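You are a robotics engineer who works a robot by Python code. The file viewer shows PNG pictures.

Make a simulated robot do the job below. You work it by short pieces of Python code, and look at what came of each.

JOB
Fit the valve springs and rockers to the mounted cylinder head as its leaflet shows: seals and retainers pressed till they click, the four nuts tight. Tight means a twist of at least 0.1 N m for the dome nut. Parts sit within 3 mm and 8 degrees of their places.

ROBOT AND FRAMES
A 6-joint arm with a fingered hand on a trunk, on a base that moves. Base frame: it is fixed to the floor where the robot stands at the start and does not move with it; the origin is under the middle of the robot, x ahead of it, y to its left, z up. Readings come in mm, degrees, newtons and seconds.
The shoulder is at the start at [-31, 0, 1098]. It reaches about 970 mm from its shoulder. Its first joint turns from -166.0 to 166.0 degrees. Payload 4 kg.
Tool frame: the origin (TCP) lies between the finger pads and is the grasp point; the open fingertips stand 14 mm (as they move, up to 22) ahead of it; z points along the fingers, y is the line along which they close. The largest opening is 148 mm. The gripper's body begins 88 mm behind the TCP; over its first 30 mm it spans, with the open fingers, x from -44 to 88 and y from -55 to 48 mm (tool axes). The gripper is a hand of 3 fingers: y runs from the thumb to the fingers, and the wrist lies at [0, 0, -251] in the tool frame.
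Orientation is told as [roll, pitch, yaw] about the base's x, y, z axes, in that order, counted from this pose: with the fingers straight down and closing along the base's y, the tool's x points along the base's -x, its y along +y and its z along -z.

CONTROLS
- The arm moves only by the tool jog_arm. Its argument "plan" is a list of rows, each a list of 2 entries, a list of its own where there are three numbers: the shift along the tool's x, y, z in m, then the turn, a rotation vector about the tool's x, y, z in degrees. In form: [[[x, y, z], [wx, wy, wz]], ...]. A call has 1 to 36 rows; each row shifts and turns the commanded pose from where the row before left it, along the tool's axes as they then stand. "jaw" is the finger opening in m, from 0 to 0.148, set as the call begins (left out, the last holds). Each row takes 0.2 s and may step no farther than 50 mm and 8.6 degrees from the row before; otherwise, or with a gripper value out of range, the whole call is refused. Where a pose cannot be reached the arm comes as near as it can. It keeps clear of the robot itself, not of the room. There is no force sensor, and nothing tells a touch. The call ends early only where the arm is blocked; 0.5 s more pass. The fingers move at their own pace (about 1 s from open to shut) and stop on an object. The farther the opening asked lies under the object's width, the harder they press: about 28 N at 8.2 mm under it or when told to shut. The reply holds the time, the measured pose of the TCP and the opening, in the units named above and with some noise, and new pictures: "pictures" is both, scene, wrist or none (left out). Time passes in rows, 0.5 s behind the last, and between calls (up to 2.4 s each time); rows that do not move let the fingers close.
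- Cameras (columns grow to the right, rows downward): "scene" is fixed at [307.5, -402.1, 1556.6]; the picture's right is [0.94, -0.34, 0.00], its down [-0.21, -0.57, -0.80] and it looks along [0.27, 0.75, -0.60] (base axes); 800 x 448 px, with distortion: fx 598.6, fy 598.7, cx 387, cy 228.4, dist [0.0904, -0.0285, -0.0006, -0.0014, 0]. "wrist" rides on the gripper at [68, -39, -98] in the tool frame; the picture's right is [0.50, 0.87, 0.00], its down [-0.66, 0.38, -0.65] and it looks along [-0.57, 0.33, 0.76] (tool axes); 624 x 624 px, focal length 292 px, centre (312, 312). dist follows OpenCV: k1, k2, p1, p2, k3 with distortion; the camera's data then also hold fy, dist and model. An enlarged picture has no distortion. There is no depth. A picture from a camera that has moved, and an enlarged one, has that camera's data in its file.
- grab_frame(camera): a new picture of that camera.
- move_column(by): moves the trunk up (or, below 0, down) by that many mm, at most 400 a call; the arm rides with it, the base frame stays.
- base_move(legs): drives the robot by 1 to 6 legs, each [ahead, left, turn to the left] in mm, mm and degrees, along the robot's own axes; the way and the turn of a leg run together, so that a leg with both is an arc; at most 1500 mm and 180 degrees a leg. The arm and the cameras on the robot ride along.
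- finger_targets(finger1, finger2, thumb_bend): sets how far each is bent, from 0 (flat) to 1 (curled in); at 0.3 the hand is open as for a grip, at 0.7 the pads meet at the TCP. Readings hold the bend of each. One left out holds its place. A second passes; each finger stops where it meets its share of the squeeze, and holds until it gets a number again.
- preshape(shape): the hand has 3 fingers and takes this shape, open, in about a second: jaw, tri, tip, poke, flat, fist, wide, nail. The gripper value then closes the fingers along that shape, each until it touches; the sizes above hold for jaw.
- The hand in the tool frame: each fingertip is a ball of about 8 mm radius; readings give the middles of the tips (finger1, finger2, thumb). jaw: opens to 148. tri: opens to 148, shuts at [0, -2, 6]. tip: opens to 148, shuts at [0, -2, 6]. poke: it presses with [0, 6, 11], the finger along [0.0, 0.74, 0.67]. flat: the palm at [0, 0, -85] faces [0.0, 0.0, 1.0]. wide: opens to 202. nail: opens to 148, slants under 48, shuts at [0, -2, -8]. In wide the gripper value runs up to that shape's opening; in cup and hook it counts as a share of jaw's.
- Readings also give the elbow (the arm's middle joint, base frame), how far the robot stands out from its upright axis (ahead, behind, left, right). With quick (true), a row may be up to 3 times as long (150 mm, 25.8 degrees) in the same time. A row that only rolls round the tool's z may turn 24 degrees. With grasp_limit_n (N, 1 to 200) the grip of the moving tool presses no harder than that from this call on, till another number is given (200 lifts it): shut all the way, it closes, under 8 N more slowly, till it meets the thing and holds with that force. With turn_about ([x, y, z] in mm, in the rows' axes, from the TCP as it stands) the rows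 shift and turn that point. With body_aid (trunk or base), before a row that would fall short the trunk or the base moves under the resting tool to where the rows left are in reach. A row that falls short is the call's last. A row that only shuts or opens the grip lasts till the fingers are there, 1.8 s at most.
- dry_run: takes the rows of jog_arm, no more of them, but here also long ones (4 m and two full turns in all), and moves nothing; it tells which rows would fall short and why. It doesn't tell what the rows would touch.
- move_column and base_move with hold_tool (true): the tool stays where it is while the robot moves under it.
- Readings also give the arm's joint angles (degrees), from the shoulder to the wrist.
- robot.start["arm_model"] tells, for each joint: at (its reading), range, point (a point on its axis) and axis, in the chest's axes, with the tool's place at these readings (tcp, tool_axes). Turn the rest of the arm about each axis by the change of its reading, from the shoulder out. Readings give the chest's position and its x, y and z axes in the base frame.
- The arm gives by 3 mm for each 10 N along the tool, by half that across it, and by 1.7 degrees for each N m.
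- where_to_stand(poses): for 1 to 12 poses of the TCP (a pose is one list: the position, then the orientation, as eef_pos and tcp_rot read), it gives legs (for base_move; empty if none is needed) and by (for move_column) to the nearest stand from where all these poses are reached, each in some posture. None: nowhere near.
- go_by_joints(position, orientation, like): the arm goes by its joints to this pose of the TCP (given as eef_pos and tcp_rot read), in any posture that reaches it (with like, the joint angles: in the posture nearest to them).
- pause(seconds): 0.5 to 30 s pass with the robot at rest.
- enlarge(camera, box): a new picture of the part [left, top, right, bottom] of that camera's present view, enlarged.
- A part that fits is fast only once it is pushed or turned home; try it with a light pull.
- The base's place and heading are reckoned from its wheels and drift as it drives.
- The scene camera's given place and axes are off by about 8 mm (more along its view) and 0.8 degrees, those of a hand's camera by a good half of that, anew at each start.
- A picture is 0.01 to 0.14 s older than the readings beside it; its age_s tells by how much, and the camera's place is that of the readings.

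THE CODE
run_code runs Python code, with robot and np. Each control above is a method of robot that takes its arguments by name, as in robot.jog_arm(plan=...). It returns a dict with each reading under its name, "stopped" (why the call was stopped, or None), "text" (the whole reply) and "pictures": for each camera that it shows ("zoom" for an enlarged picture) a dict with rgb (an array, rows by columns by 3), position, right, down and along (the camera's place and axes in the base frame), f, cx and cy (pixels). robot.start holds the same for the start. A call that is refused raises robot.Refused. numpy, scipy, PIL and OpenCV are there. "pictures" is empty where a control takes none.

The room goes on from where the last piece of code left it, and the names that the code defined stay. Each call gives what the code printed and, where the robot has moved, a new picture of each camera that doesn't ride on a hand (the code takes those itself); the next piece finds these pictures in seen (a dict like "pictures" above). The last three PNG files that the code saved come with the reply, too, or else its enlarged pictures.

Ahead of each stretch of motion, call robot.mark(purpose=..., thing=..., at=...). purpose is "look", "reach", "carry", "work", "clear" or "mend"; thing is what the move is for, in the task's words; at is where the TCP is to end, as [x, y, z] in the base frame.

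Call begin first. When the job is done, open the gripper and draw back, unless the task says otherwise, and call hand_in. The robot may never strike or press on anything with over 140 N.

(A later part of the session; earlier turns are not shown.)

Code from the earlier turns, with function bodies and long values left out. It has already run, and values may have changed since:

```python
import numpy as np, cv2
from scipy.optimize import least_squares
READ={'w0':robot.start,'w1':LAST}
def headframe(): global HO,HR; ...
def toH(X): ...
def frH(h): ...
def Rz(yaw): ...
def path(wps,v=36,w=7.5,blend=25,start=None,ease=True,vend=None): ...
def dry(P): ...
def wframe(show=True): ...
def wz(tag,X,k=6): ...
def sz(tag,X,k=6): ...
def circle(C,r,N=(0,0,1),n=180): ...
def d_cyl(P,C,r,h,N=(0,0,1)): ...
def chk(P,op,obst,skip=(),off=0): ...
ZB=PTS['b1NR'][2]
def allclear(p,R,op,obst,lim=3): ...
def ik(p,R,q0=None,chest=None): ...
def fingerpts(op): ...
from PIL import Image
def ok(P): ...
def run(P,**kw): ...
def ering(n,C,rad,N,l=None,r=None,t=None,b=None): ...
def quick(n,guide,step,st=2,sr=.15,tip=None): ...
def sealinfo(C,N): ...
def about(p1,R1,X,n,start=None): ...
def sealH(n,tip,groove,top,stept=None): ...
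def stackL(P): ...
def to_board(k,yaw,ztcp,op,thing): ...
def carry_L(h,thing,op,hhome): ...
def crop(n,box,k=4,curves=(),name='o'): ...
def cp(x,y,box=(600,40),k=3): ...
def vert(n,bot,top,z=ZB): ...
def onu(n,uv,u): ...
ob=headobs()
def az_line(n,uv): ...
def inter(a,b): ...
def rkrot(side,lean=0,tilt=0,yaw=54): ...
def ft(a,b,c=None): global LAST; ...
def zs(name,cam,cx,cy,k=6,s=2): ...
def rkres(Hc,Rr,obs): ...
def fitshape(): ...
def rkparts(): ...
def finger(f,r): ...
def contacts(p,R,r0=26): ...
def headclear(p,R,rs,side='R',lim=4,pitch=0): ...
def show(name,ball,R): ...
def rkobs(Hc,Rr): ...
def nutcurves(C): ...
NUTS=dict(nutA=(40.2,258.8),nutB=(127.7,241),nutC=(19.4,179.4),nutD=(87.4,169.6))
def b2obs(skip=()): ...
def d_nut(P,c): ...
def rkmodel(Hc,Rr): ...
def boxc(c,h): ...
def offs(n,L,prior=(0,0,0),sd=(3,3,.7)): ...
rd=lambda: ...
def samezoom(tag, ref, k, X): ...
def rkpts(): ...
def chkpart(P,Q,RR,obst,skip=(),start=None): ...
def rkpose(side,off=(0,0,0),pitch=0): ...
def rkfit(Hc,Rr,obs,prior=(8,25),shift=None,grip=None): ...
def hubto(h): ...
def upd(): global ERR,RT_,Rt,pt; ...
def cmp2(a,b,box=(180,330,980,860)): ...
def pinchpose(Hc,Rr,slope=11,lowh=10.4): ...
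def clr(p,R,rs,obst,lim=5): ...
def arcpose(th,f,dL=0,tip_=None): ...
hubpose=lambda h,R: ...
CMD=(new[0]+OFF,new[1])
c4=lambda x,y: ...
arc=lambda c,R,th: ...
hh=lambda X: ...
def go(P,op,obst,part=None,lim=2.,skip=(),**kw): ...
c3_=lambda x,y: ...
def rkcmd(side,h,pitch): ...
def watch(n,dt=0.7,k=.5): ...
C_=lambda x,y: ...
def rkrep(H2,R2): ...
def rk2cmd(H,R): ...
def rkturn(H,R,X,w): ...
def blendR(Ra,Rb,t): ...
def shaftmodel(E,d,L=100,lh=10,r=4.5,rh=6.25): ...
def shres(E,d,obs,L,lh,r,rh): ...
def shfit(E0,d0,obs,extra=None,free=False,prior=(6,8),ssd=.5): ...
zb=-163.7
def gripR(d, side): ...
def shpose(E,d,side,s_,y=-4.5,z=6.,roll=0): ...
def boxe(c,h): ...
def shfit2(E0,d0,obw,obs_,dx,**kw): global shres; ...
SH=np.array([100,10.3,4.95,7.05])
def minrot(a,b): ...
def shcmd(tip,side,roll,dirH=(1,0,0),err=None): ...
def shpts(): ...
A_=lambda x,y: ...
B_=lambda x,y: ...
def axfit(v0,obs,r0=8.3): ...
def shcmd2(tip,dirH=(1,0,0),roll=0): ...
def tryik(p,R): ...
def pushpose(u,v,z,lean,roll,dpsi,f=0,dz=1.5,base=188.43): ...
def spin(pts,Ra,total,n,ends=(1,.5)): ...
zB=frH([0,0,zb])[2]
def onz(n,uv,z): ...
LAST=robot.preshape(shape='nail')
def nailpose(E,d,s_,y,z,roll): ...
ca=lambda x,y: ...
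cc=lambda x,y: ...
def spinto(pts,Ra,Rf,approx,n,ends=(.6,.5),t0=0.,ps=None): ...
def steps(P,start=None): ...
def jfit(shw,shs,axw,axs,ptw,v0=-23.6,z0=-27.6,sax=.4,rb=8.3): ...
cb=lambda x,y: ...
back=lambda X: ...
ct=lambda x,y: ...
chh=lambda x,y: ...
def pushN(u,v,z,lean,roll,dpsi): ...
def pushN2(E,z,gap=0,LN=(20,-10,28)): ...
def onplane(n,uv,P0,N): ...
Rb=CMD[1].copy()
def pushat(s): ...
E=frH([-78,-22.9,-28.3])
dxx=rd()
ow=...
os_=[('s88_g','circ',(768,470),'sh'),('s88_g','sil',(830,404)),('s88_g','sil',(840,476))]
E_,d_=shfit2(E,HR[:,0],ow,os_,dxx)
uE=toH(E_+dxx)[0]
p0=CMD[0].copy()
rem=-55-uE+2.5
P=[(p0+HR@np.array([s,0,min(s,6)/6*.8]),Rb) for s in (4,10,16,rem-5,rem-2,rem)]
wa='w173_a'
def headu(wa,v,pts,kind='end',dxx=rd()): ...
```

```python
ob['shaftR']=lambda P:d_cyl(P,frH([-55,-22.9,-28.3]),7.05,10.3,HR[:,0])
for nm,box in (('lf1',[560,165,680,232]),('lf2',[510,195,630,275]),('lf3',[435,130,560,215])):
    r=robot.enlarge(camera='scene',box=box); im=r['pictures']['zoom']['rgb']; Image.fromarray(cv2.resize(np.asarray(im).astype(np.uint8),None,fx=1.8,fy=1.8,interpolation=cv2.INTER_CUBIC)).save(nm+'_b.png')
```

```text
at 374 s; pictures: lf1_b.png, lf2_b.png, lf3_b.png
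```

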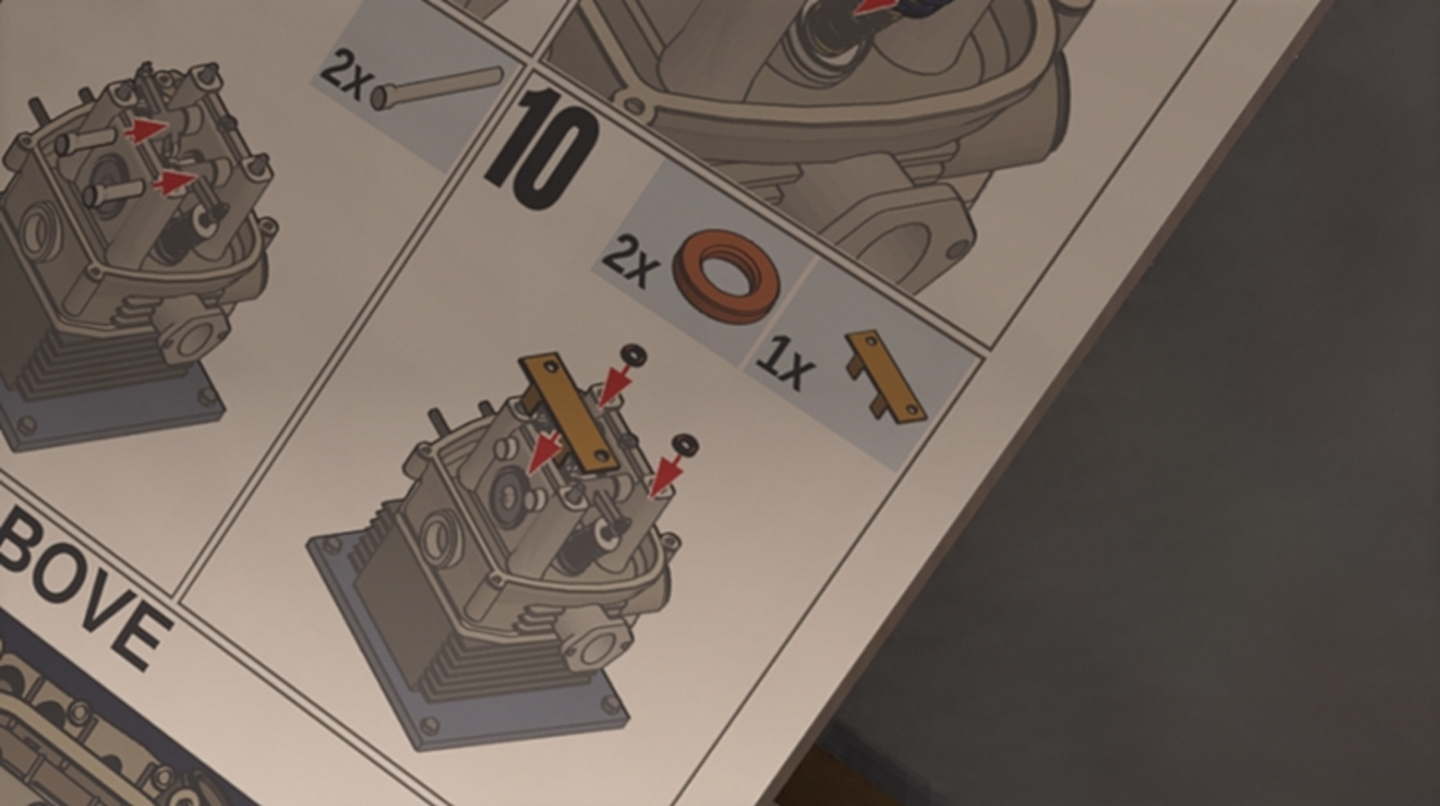

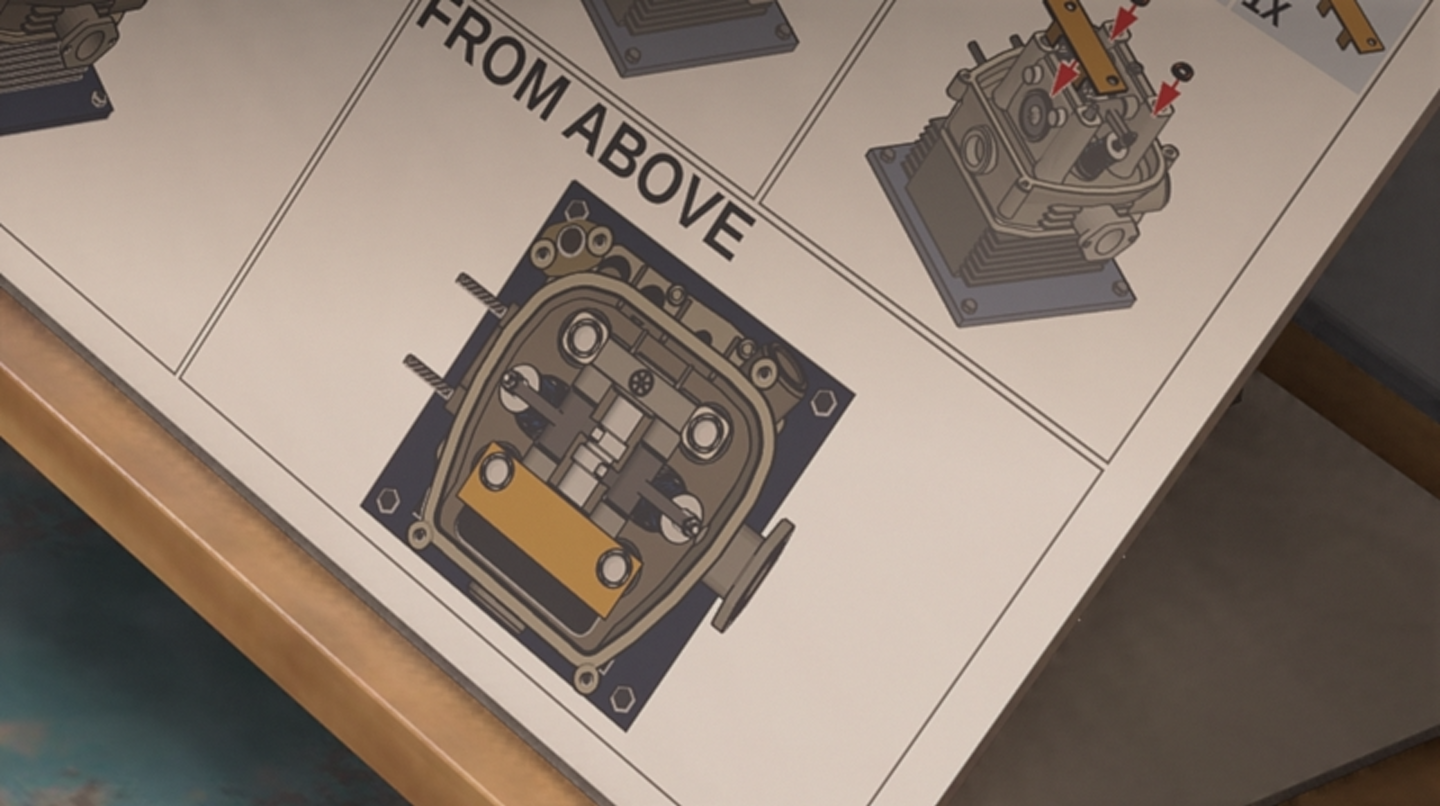

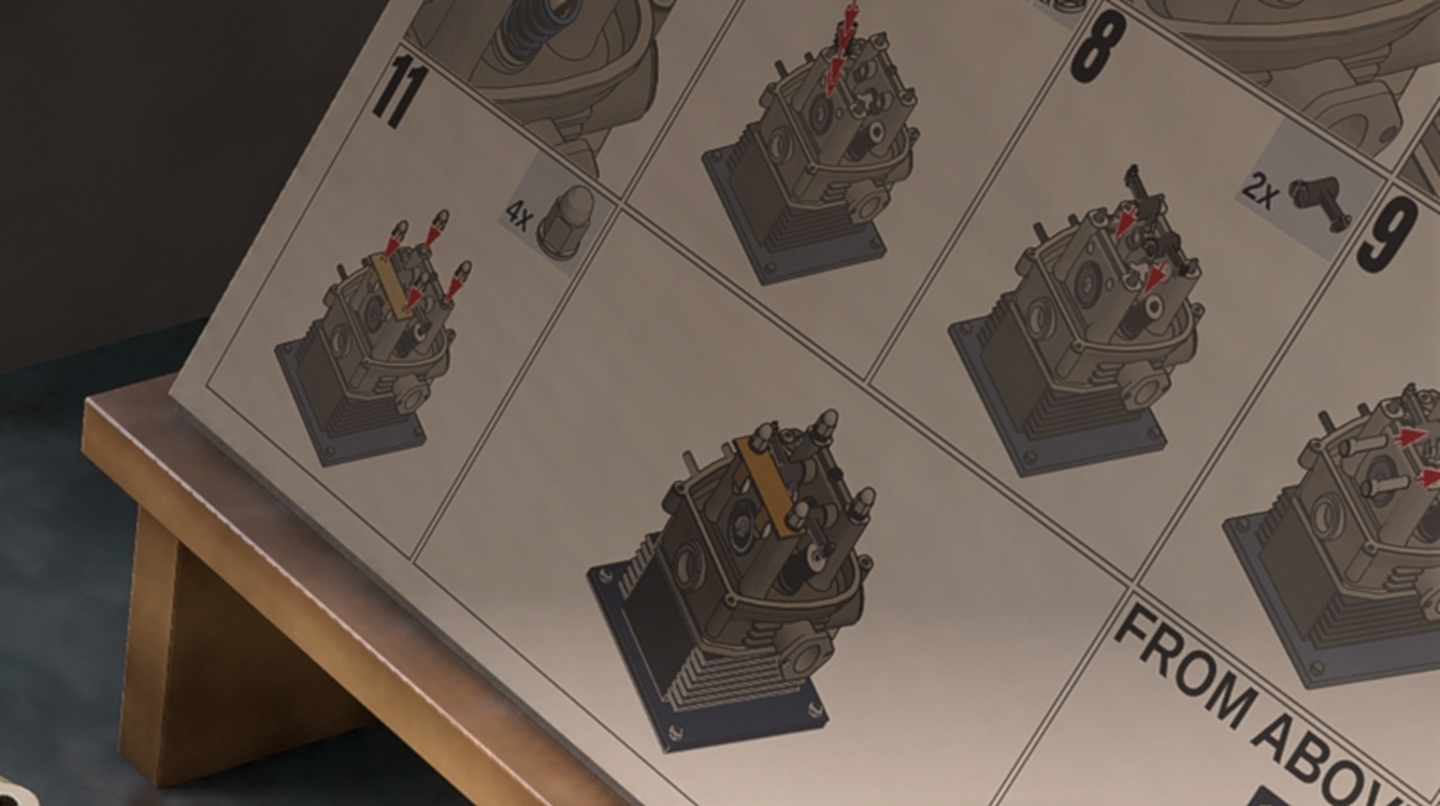

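```python
for k,v in READ.items():
    if isinstance(v,dict) and v.get('shape')=='nail' and int(k[1:])<160: print(k,v['time_s'],v['eef_pos'],v['tcp_rot'],v['grip_width'],v['fingertips'])
import os; print(sorted([f for f in os.listdir('.') if f.endswith('.png')],key=os.path.getmtime)[:90])
```

```text
[13.3, -18.8, 64.0] 19.2 [[12.8, 7.0, -8.2], [-15.4, 8.3, -7.5], [-0.3, -18.7, -9.1]]
w34 88.6 [631.9, 286.8, 936.4] [13.4, -18.8, 63.8] 19.0 [[13.9, 7.7, -8.6], [-15.4, 8.3, -7.5], [-0.7, -17.2, -7.4]]
w35 91.0 [633.9, 271.2, 974.7] [13.4, -18.8, 63.8] 29.9 [[19.4, 10.5, -8.2], [-20.0, 10.9, -7.6], [-1.0, -23.3, -7.5]]
w36 93.7 [752.7, 178.7, 827.1] [0.1, 0.2, 65.1] 31.4 [[21.7, 12.4, -7.3], [-20.6, 12.3, -7.7], [0.9, -24.8, -8.0]]
w37 96.7 [752.2, 177.1, 850.4] [0.1, 0.2, 65.1] 17.1 [[13.9, 7.7, -8.2], [-14.6, 7.5, -7.6], [0.2, -17.9, -8.4]]
w38 98.9 [635.2, 269.7, 971.8] [13.9, -20.6, 63.4] 17.2 [[13.9, 7.7, -8.2], [-14.6, 7.5, -7.6], [0.2, -17.9, -8.4]]
w39 100.0 [634.3, 273.0, 961.9] [14.1, -19.8, 63.2] 17.2 [[13.9, 7.7, -8.2], [-14.6, 7.5, -7.6], [0.2, -17.9, -8.4]]
w40 101.9 [633.6, 276.3, 951.9] [14.1, -19.8, 63.2] 17.7 [[12.9, 7.9, -7.4], [-14.9, 7.1, -8.3], [0.2, -17.9, -8.4]]
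w41 103.3 [634.3, 280.0, 948.4] [13.9, -19.9, 63.3] 17.8 [[14.1, 8.4, -8.0], [-14.9, 7.7, -8.2], [0.2, -17.9, -8.4]]
w42 107.3 [632.3, 278.3, 946.9] [13.8, -20.0, 63.3] 19.1 [[14.2, 7.8, -9.2], [-15.3, 7.4, -8.7], [-0.6, -17.1, -8.9]]
w43 107.3 [632.3, 278.3, 946.9] [13.8, -20.0, 63.3] 19.1 [[14.2, 7.8, -9.2], [-15.3, 7.4, -8.7], [-0.6, -17.1, -8.9]]
w44 119.2 [632.9, 277.7, 948.2] [14.1, -19.7, 63.3] 16.9 [[12.8, 7.7, -8.6], [-15.3, 7.2, -8.3], [-0.3, -16.9, -8.3]]
w45 120.8 [631.7, 278.8, 947.7] [14.2, -19.7, 63.3] 16.9 [[12.8, 7.7, -8.6], [-14.6, 6.7, -8.0], [-0.3, -16.9, -8.3]]
w46 123.0 [638.6, 257.7, 982.6] [13.9, -19.4, 66.6] 29.1 [[19.9, 10.8, -7.2], [-19.9, 11.1, -8.0], [-0.1, -23.0, -7.9]]
w54 145.4 [786.0, 193.5, 832.8] [-0.1, -0.3, -106.4] 18.6 [[15.8, 8.9, -7.6], [-15.1, 9.3, -8.4], [0.8, -17.2, -8.3]]
w55 146.4 [794.1, 194.8, 821.2] [3.6, -0.8, -115.0] 18.8 [[15.8, 8.9, -7.6], [-15.1, 9.3, -8.4], [0.8, -17.2, -8.3]]
w56 147.2 [794.8, 195.0, 821.9] [3.6, -0.7, -114.9] 7.4 [[9.2, 4.3, -6.9], [-11.9, 5.9, -7.6], [0.4, -13.2, -8.0]]
w57 148.5 [787.9, 195.0, 845.4] [0.0, 0.1, -107.1] 6.7 [[9.2, 4.9, -8.1], [-10.1, 6.0, -8.2], [-0.1, -11.7, -7.8]]
w58 151.6 [615.6, 392.3, 962.0] [12.8, -21.2, -114.1] 6.1 [[10.1, 5.2, -7.6], [-9.1, 5.8, -7.8], [-0.2, -11.4, -7.7]]
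w59 153.3 [619.2, 382.7, 942.9] [15.4, -22.2, -114.1] 9.8 [[8.1, 5.4, -9.9], [-10.3, 7.6, -9.1], [0.2, -10.6, -10.3]]
w60 154.2 [619.1, 384.1, 944.9] [15.2, -22.3, -114.1] 7.5 [[8.1, 5.7, -8.0], [-9.3, 6.5, -9.5], [-0.1, -12.3, -9.5]]
w61 155.3 [618.9, 384.5, 943.7] [15.2, -22.4, -114.1] 15.8 [[12.5, 6.8, -8.1], [-14.0, 7.7, -8.3], [0.2, -15.7, -9.3]]
w62 156.3 [621.0, 387.4, 949.1] [13.2, -21.3, -113.9] 15.9 [[12.7, 7.9, -7.4], [-14.0, 7.7, -8.3], [0.2, -15.7, -9.3]]
w63 157.3 [618.4, 385.3, 949.4] [13.2, -21.3, -113.9] 7.5 [[9.5, 5.6, -7.7], [-10.3, 5.8, -8.1], [-0.5, -11.5, -8.5]]
w64 158.8 [616.7, 387.7, 952.0] [17.8, -6.2, -109.9] 7.4 [[9.5, 5.6, -7.7], [-9.6, 5.7, -8.5], [-0.6, -11.3, -8.8]]
w65 159.8 [617.2, 387.6, 950.6] [14.7, -16.5, -112.6] 7.0 [[9.0, 6.2, -8.8], [-10.3, 5.9, -7.9], [-0.6, -11.3, -8.8]]
w66 160.7 [617.6, 386.1, 948.8] [15.9, -21.8, -114.2] 6.9 [[9.0, 6.2, -8.8], [-10.3, 5.9, -7.9], [-0.6, -11.3, -8.8]]
w67 162.0 [619.2, 380.8, 935.8] [16.0, -21.7, -114.1] 7.4 [[9.0, 6.2, -8.8], [-9.6, 7.2, -7.6], [-0.1, -11.1, -10.0]]
w68 163.1 [619.0, 377.3, 927.9] [12.3, -20.1, -113.5] 7.0 [[9.0, 6.2, -8.8], [-9.4, 6.1, -7.4], [0.0, -10.0, -8.8]]
w69 163.8 [618.2, 377.4, 925.6] [12.3, -19.8, -113.5] 8.5 [[9.0, 6.2, -8.8], [-9.4, 6.8, -8.8], [-0.4, -10.2, -9.3]]
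w70 164.8 [619.2, 377.3, 927.2] [12.1, -20.2, -113.6] 7.8 [[9.0, 6.2, -8.8], [-10.1, 7.7, -7.7], [-0.1, -11.3, -10.3]]
w71 166.2 [616.7, 395.0, 963.1] [13.2, -21.1, -114.0] 13.4 [[13.0, 8.4, -8.0], [-12.8, 7.4, -8.4], [-0.3, -13.8, -7.9]]
w72 169.8 [690.0, 96.3, 831.5] [0.1, -0.1, -82.2] 24.9 [[17.5, 10.2, -8.1], [-18.0, 10.3, -8.3], [0.5, -20.4, -8.6]]
w73 174.6 [616.4, 395.5, 966.9] [13.0, -21.2, -114.0] 14.0 [[10.8, 5.5, -8.3], [-12.8, 6.0, -9.3], [-0.2, -15.4, -9.2]]
w74 175.9 [620.1, 384.4, 945.0] [13.0, -20.7, -113.9] 14.0 [[10.8, 5.5, -8.3], [-12.8, 6.0, -9.3], [-0.2, -15.4, -9.2]]
w75 177.1 [620.4, 379.2, 935.0] [13.0, -20.7, -113.9] 14.1 [[10.8, 5.5, -8.3], [-12.8, 6.0, -9.3], [-0.2, -15.4, -9.2]]
w76 179.8 [618.0, 392.5, 963.5] [13.2, -21.2, -114.1] 20.5 [[15.7, 8.4, -7.8], [-16.1, 9.3, -8.2], [-0.3, -17.9, -9.6]]
w77 183.2 [639.6, 118.8, 837.7] [0.0, 0.1, -111.8] 31.2 [[20.9, 12.0, -7.2], [-20.9, 11.6, -8.5], [-0.7, -24.5, -9.1]]
w78 187.5 [616.6, 396.4, 969.9] [12.8, -21.5, -114.0] 20.0 [[15.2, 8.0, -8.6], [-14.6, 8.4, -9.2], [-0.2, -18.3, -8.9]]
w79 188.5 [616.9, 392.4, 961.0] [12.7, -20.7, -114.0] 20.0 [[15.2, 8.0, -8.6], [-14.6, 8.4, -9.2], [-0.2, -18.3, -8.9]]
w80 189.7 [617.9, 391.9, 957.9] [12.8, -20.8, -114.0] 20.0 [[15.3, 6.3, -8.6], [-14.5, 6.7, -8.8], [-0.2, -18.3, -8.9]]
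w81 190.6 [616.7, 388.1, 957.5] [12.7, -20.9, -113.9] 19.7 [[15.3, 6.3, -8.6], [-14.8, 8.2, -8.3], [-0.2, -18.3, -8.9]]
w82 192.8 [619.3, 379.8, 938.2] [12.7, -20.8, -113.8] 20.5 [[14.3, 7.6, -7.1], [-14.8, 7.8, -8.4], [-0.2, -18.3, -8.9]]
w83 193.5 [619.3, 379.6, 934.5] [12.7, -20.8, -113.9] 21.1 [[14.7, 8.4, -8.6], [-14.8, 7.8, -8.4], [-0.2, -18.3, -8.9]]
w84 195.8 [619.2, 379.1, 932.2] [12.7, -20.9, -114.0] 20.1 [[14.7, 8.4, -8.6], [-14.8, 7.8, -8.4], [-0.2, -18.3, -8.9]]
w85 197.9 [616.1, 393.4, 964.2] [12.8, -21.2, -114.0] 28.1 [[18.5, 11.0, -9.4], [-18.9, 11.1, -8.3], [0.2, -22.0, -8.0]]
w86 201.3 [684.5, 133.7, 826.2] [0.2, -0.3, -128.9] 32.4 [[20.6, 12.6, -8.1], [-20.8, 12.3, -8.0], [-0.2, -24.3, -7.8]]
w87 203.1 [684.6, 135.2, 827.9] [0.2, -0.3, -128.9] 16.0 [[14.3, 8.4, -8.6], [-14.1, 7.8, -6.9], [-0.1, -16.3, -8.2]]
w88 206.5 [616.9, 393.3, 964.9] [12.9, -21.4, -113.8] 16.4 [[14.3, 8.4, -8.6], [-14.7, 8.3, -8.5], [-0.1, -16.3, -8.2]]
w89 207.5 [618.9, 390.5, 960.7] [13.3, -21.3, -114.1] 16.4 [[14.3, 8.4, -8.6], [-14.7, 8.3, -8.5], [-0.1, -16.3, -8.2]]
w90 208.0 [617.5, 391.5, 960.2] [13.3, -21.3, -114.1] 16.4 [[14.3, 8.4, -8.6], [-14.7, 8.3, -8.5], [-0.1, -16.3, -8.2]]
w91 209.0 [618.2, 389.2, 958.8] [13.3, -21.3, -114.1] 16.4 [[14.3, 8.4, -8.6], [-14.7, 8.3, -8.5], [-0.1, -16.3, -8.2]]
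w92 210.5 [618.1, 386.3, 950.9] [13.3, -21.3, -114.1] 16.3 [[14.3, 8.4, -8.6], [-14.7, 8.3, -8.5], [-0.1, -16.3, -8.2]]
w93 211.8 [619.1, 386.0, 947.9] [13.7, -21.1, -114.0] 17.2 [[14.3, 8.4, -8.6], [-14.7, 8.3, -8.5], [0.4, -17.0, -8.7]]
w94 217.3 [618.6, 385.3, 950.2] [13.4, -21.4, -114.0] 15.7 [[14.4, 7.0, -8.0], [-14.0, 6.6, -7.3], [0.4, -18.2, -8.2]]
w95 218.9 [616.2, 404.6, 991.8] [13.3, -21.3, -114.1] 30.7 [[21.3, 12.1, -7.6], [-21.6, 12.4, -8.1], [-0.1, -23.6, -7.8]]
w96 218.9 [616.2, 404.6, 991.8] [13.3, -21.3, -114.1] 30.7 [[21.3, 12.1, -7.6], [-21.6, 12.4, -8.1], [-0.1, -23.6, -7.8]]
w97 222.4 [626.5, 543.9, 964.0] [-0.1, 0.2, -11.9] 32.1 [[20.6, 12.4, -7.9], [-21.6, 12.4, -8.1], [-0.1, -23.6, -7.8]]
['head.png', 'board.png', 'l2.png', 'w0_board.png', 'w0_head.png', 'w0_b2.png', 's0_f1.png', 's0_f2.png', 's0_f3.png', 'w0_t1.png', 'w0_t2.png', 'w0_t3.png', 'w0_top.png', 's0_left.png', 'w.png', 'w1_board.png', 's1_b2.png', 'w2.png', 's2_hand.png', 'w2_a.png', 'w2_b.png', 'w2_c.png', 'w3.png', 'w3_a.png', 's3_hand.png', 'w4_a.png', 's4_hand.png', 'w4.png', 'w4_s.png', 'w5_a.png', 'w7.png', 'w7_a.png', 's6_v.png', 'w7_v.png', 's0_head.png', 'w1_head.png', 'w8_a.png', 's7_v.png', 'w9_a.png', 'w10_a.png', 's8_v.png', 'w11_a.png', 'w12_a.png', 's9_hand.png', 'w13_a.png', 'w14_a.png', 's10_hand.png', 'w15_a.png', 'w16_a.png', 'w17_a.png', 'w18_a.png', 'w19_a.png', 'w20_a.png', 'w21_a.png', 's11_v.png', 'w22_a.png', 'w23_a.png', 'w24_a.png', 'w25_a.png', 'w26_a.png', 's12_v.png', 'w27_a.png', 'w28_a.png', 's13_v.png', 'w30_a.png', 'w31_a.png', 'w32_a.png', 'w33_a.png', 'w36_a.png', 'w36_p3.png', 'w37_a.png', 's14_h.png', 'w38_a.png', 'w39_a.png', 'w40_a.png', 'w41_a.png', 'w42_a.png', 'w43.png', 'w44_a.png', 'w45_a.png', 'tmp3.png', 'tmp2.png', 's15_v.png', 'w46_a.png',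 's16_b.png', 'w47_a.png', 'w48_a.png', 'w49_a.png', 'w50.png', 'w50_v.png']
at 374 s; pictures: none, as the robot has not moved
```

View /workdir/runs/start0/w5_a.png

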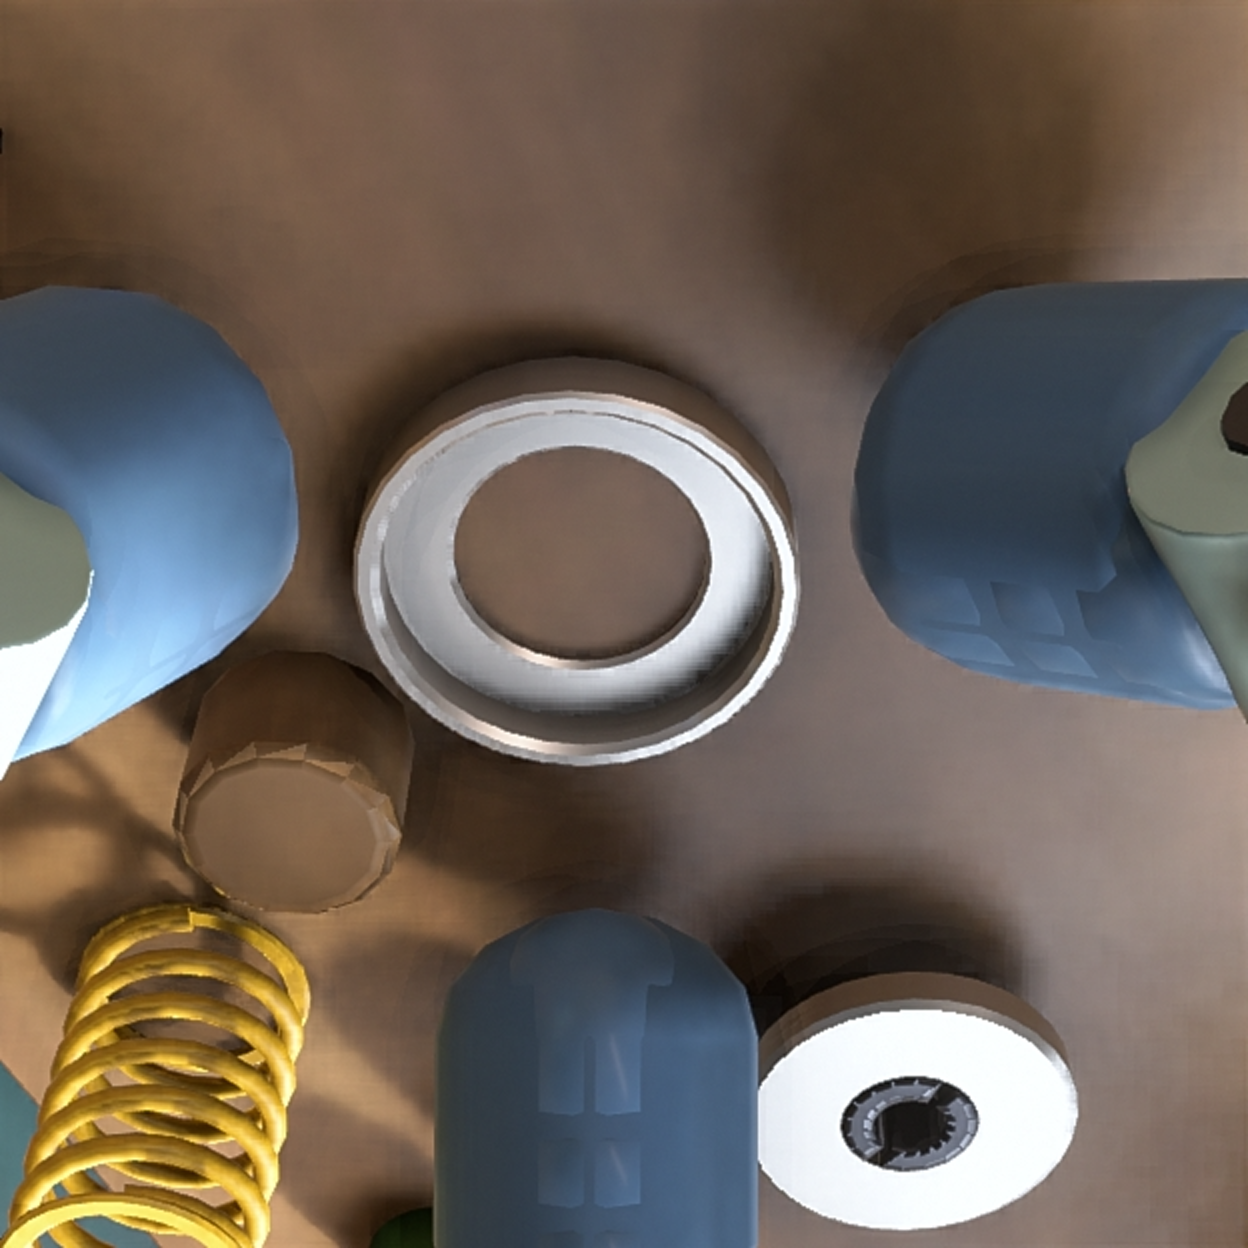

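```python
for k,v in READ.items():
    if isinstance(v,dict) and (int(k[1:])<13 or 46<int(k[1:])<54): print(k,v['time_s'],v['eef_pos'],v['tcp_rot'],v['shape'],v['grip_width'],v['fingertips'])
print(ZB, zB, NUTS)
sz('b2',frH([70,210,zb]),6)
```

```text
w0 0.0 [338.3, -70.7, 1210.9] [-0.1, 0.0, 0.1] jaw 147.9 [[70.6, 41.5, 5.8], [-71.6, 41.4, 5.8], [0.5, -82.3, 5.9]]
w1 2.1 [531.4, 62.3, 1211.7] [0.0, -0.1, 0.3] jaw 147.9 [[70.6, 41.5, 5.8], [-71.6, 41.4, 5.8], [0.5, -82.3, 5.9]]
w2 5.9 [742.8, 66.2, 902.1] [0.1, 0.2, 67.8] nail 39.3 [[23.5, 13.4, -8.9], [-23.0, 14.4, -9.4], [0.4, -27.9, -8.2]]
w3 10.4 [745.9, 72.3, 865.9] [0.2, -0.1, 68.2] jaw 35.5 [[22.5, 13.2, 5.6], [-22.3, 13.1, 6.0], [0.7, -25.4, 5.6]]
w4 11.8 [743.0, 74.0, 833.9] [-0.2, 0.2, 66.1] jaw 36.0 [[22.5, 13.2, 5.6], [-21.5, 13.4, 5.9], [0.0, -25.2, 6.0]]
w5 13.8 [764.9, 134.0, 839.7] [0.0, 0.0, 48.2] jaw 35.6 [[22.5, 13.2, 5.6], [-23.0, 12.8, 5.3], [-0.5, -25.8, 6.6]]
w6 16.8 [766.1, 133.0, 858.6] [-0.1, -0.1, 48.2] jaw 17.5 [[14.0, 6.7, 4.9], [-12.4, 6.6, 5.2], [0.1, -13.9, 5.3]]
w7 19.9 [635.8, 263.8, 985.4] [12.4, -20.3, 66.1] jaw 17.5 [[14.0, 6.5, 3.5], [-12.4, 6.6, 5.2], [0.1, -13.9, 5.3]]
w8 22.0 [632.9, 285.5, 939.3] [14.2, -20.2, 62.9] jaw 17.5 [[14.0, 6.5, 3.5], [-12.4, 6.6, 5.2], [0.1, -13.9, 5.3]]
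w9 23.0 [633.1, 287.8, 935.0] [14.2, -20.2, 62.9] jaw 17.4 [[14.0, 6.5, 3.5], [-12.4, 6.6, 5.2], [0.1, -13.9, 5.3]]
w10 26.2 [635.5, 268.3, 978.1] [14.0, -20.5, 63.2] jaw 22.6 [[17.3, 9.6, 6.3], [-18.1, 10.8, 6.3], [0.2, -20.0, 6.1]]
w11 29.2 [808.6, 121.1, 835.3] [0.2, -0.1, 35.1] jaw 22.6 [[17.3, 9.6, 6.3], [-18.1, 10.8, 6.3], [0.2, -20.0, 6.1]]
w12 31.8 [809.0, 123.4, 865.7] [0.2, -0.1, 35.1] jaw 0.2 [[4.9, 2.6, 6.3], [-6.0, 2.5, 6.0], [-0.1, -6.2, 6.6]]
w47 128.3 [697.2, 61.3, 834.8] [0.0, -0.3, -2.0] jaw 38.9 [[21.6, 11.3, 5.4], [-20.2, 11.7, 5.1], [0.2, -26.6, 5.4]]
w48 129.8 [697.6, 61.5, 836.7] [0.0, -0.3, -2.0] jaw 17.8 [[12.9, 6.5, 5.1], [-12.9, 6.5, 4.6], [0.1, -12.5, 3.9]]
w49 131.1 [696.6, 62.4, 871.8] [0.1, 0.0, -2.0] jaw 17.1 [[12.9, 6.5, 5.1], [-12.9, 6.5, 4.6], [0.1, -12.5, 3.9]]
w50 135.1 [618.0, 397.4, 980.1] [12.8, -21.3, -113.9] jaw 16.0 [[12.9, 6.5, 5.1], [-12.2, 6.5, 5.2], [0.0, -14.3, 4.9]]
w51 137.3 [617.5, 378.5, 939.7] [12.8, -21.3, -113.7] jaw 16.0 [[12.9, 6.5, 5.1], [-12.2, 6.5, 5.2], [0.0, -14.3, 4.9]]
w52 138.2 [619.9, 376.9, 935.8] [12.8, -21.1, -113.8] jaw 15.9 [[12.9, 6.5, 5.1], [-12.2, 6.5, 5.2], [0.0, -14.3, 4.9]]
w53 140.9 [615.2, 402.4, 991.5] [12.8, -21.2, -113.8] jaw 23.6 [[18.6, 9.3, 6.5], [-18.3, 9.8, 6.3], [-0.4, -19.8, 5.2]]
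819.6083634316863 819.6076591720378 {'nutA': (np.float64(37.37203619709888), np.float64(258.7115301488607)), 'nutB': (127.7, 241), 'nutC': (19.4, 179.4), 'nutD': (87.4, 169.6)}
s90_b2
at 374 s; pictures: s90_b2.png
```

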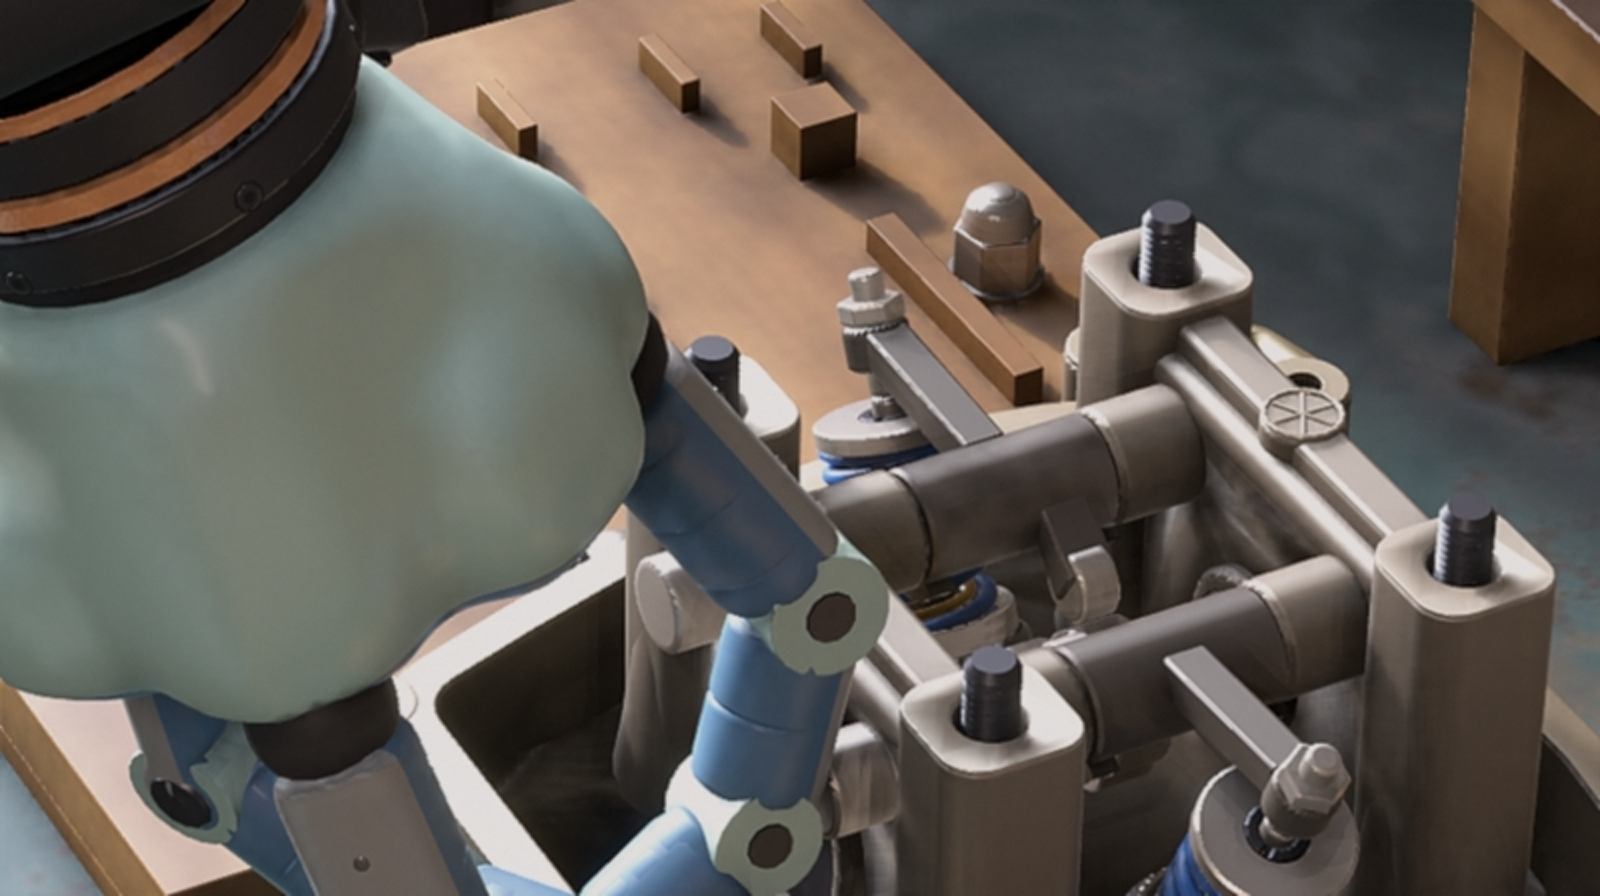

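```python
B2={**ob,**b2obs(('shaft1','shaft2'))}
WASH={'wash1':(48.8,181.2),'wash2':(118.4,188.5)}
def minclear(p,R,op,obst,skip=()):
    Q,RR=fingerpts(op); Q=p+Q@R.T; best=(99,)
    for k,f in obst.items():
        if k in skip: continue
        d=(f(Q)-RR).min()
        if d<best[0]: best=(round(float(d),1),k)
    return best
for w,(u,v) in WASH.items():
    p=frH([u,v,zb+1.1])
    print(w,[(psi,)+minclear(p,Rz(psi),25,B2,(w,'board2','table')) for psi in range(200,320,8)])
    print(ik(p,Rz(240),[-40,50,0,60,0,60,70]))
for s,(u,v) in (('FL',(37.1,40)),('FR',(37.1,-40))):
    p=frH([u,v,-11+1.5])
    print(s,[(psi,)+minclear(p,Rz(psi),20,ob,('tower'+s,'stud'+s,'wall1')) for psi in range(200,320,8)])
```

```text
wash1 [(200, -13.0, 'nutD'), (208, -10.5, 'nutD'), (216, -5.2, 'nutD'), (224, -0.4, 'nutD'), (232, 4.2, 'nutD'), (240, 3.8, 'nutC'), (248, 0.5, 'nutC'), (256, -3.1, 'nutC'), (264, -6.7, 'nutC'), (272, -9.7, 'nutC'), (280, -13.5, 'nutC'), (288, -11.6, 'nutC'), (296, -7.7, 'nutC'), (304, -4.9, 'nutC'), (312, -8.3, 'nutD')]
(array([-38.4,  50.3,   0. ,  73.3,  -7.3,  49.6,  73. ]), 0.0)
wash2 [(200, -8.7, 'nutD'), (208, -4.4, 'bar2'), (216, -3.6, 'bar2'), (224, -1.9, 'bar2'), (232, 0.0, 'bar2'), (240, 2.1, 'bar2'), (248, 4.4, 'bar2'), (256, 6.7, 'bar2'), (264, 8.6, 'bar2'), (272, 6.1, 'nutD'), (280, 2.0, 'nutD'), (288, -2.3, 'nutD'), (296, -6.5, 'nutD'), (304, -11.4, 'nutD'), (312, -13.5, 'nutD')]
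(array([-36. ,  61.7,   0. ,  48.5,  -5.9,  62.7,  68.6]), 0.0)
FL [(200, 9.8, 'bossFL'), (208, 9.5, 'bossFL'), (216, 9.4, 'bossFL'), (224, 9.3, 'bossFL'), (232, 9.3, 'bossFL'), (240, 9.0, 'rockerL'), (248, 8.3, 'rockerL'), (256, 9.1, 'rockerL'), (264, 11.4, 'rockerL'), (272, 12.4, 'rockerL'), (280, 12.8, 'rockerL'), (288, 12.9, 'bossFL'), (296, 11.8, 'bossFL'), (304, 10.9, 'bossFL'), (312, 10.3, 'bossFL')]
FR [(200, 9.5, 'rockerR'), (208, 9.3, 'bossFR'), (216, 9.3, 'bossFR'), (224, 9.4, 'bossFR'), (232, 9.6, 'bossFR'), (240, 10.0, 'bossFR'), (248, 10.5, 'bossFR'), (256, 11.2, 'bossFR'), (264, 12.2, 'bossFR'), (272, 13.0, 'rockerR'), (280, 12.6, 'rockerR'), (288, 12.3, 'rockerR'), (296, 10.6, 'rockerR'), (304, 8.7, 'rockerR'), (312, 8.3, 'rockerR')]
at 374 s; pictures: none, as the robot has not moved
```

```python
u,v=WASH['wash1']; Rw=Rz(236); ph=frH([u,v,zb+27])
p0,R1=CMD[0].copy(),CMD[1].copy()
wps=[(p0+HR@[-10,0,3],R1),(frH([-103,0,-5]),blendR(R1,Rw,.3)),(frH([-55,105,28]),blendR(R1,Rw,.8)),(frH([30,178,-30]),Rw),(ph+[0,0,35],Rw),(ph,Rw)]
P=path(wps,v=36,w=7.5,blend=25)
print([toH(p).round(0).tolist() for p,_ in P],steps(P))
chk(P[:2],-4,B2); c=chk(P,25,B2); dry(P)
```

```text
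[[-93.0, -23.0, -41.0], [-100.0, -6.0, -16.0], [-94.0, 20.0, 1.0], [-79.0, 52.0, 11.0], [-65.0, 83.0, 21.0], [-47.0, 111.0, 22.0], [-24.0, 131.0, 7.0], [-0.0, 152.0, -9.0], [23.0, 171.0, -27.0], [37.0, 179.0, -56.0], [45.0, 181.0, -90.0], [49.0, 181.0, -123.0], [49.0, 181.0, -137.0]] (np.float64(35.843276590190136), np.float64(5.212626719206609))
rows 2 least clearance (0.8, 'shaftR:f0.1', 0)
rows 13 least clearance (-7.5, 'shaftR:f0.0', 0)
every row is in reach
at 374 s; pictures: scene
```

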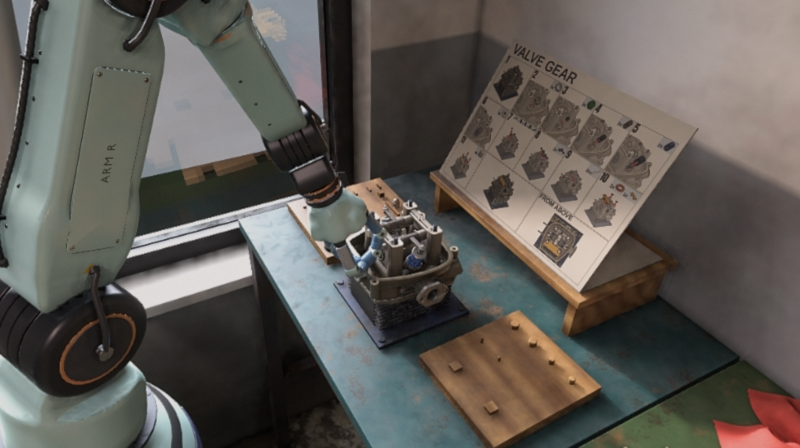

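```python
ph=frH([u,v,zb+40])
wps=[(frH([-103,-22,-35]),R1),(frH([-100,8,0]),blendR(R1,Rw,.3)),(frH([-55,105,28]),blendR(R1,Rw,.8)),(frH([35,178,-35]),Rw),(ph,Rw)]
P=[(p0+HR@[-5,0,.5],R1)]; P+=path(wps,v=36,w=7.5,blend=25,start=P[0])
print([toH(p).round(0).tolist() for p,_ in P],steps(P))
S0=CMD; CMD=P[0]; c=chk(P[1:],-4,B2); CMD=S0
assert c>3
robot.mark(purpose='reach',thing='first copper washer',at=frH([u,v,zb+1]).round(0).tolist())
r=run(P)
print(LAST['fingertips'],rd()@HR,LAST['joint angles'])
wframe(); wz('a',frH([u,v,zb]),3); sz('g',frH([-40,0,-27.5]),6)
```

```text
[[-91.0, -26.0, -48.0], [-97.0, -22.0, -39.0], [-101.0, -6.0, -16.0], [-94.0, 20.0, 3.0], [-81.0, 50.0, 12.0], [-67.0, 80.0, 21.0], [-50.0, 107.0, 23.0], [-27.0, 127.0, 9.0], [-4.0, 146.0, -8.0], [19.0, 165.0, -24.0], [36.0, 177.0, -47.0], [42.0, 180.0, -80.0], [47.0, 181.0, -112.0], [49.0, 181.0, -124.0]] (np.float64(34.27484623522092), np.float64(5.608492999351757))
rows 13 least clearance (5.5, 'shaftR:f0.1', 0)
t 376.9 pos [647.5 515.6 857.2] rot [0.0, 0.1, -124.0] grip 0.0 | meas-cmd (tool) [-3.06  0.99  2.41] [-0.   0.1  0. ] stopped None
[[6.1, 3.3, -8.3], [-5.2, 3.5, -7.7], [-0.8, -5.6, -7.9]] [-0.2  -2.08 -2.21] [-38.6, 46.1, 0.0, 74.7, -7.0, 52.4, 76.8]
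frame w174
s91_g
at 377 s; pictures: scene, w174.png, w174_a.png, s91_g.png
```

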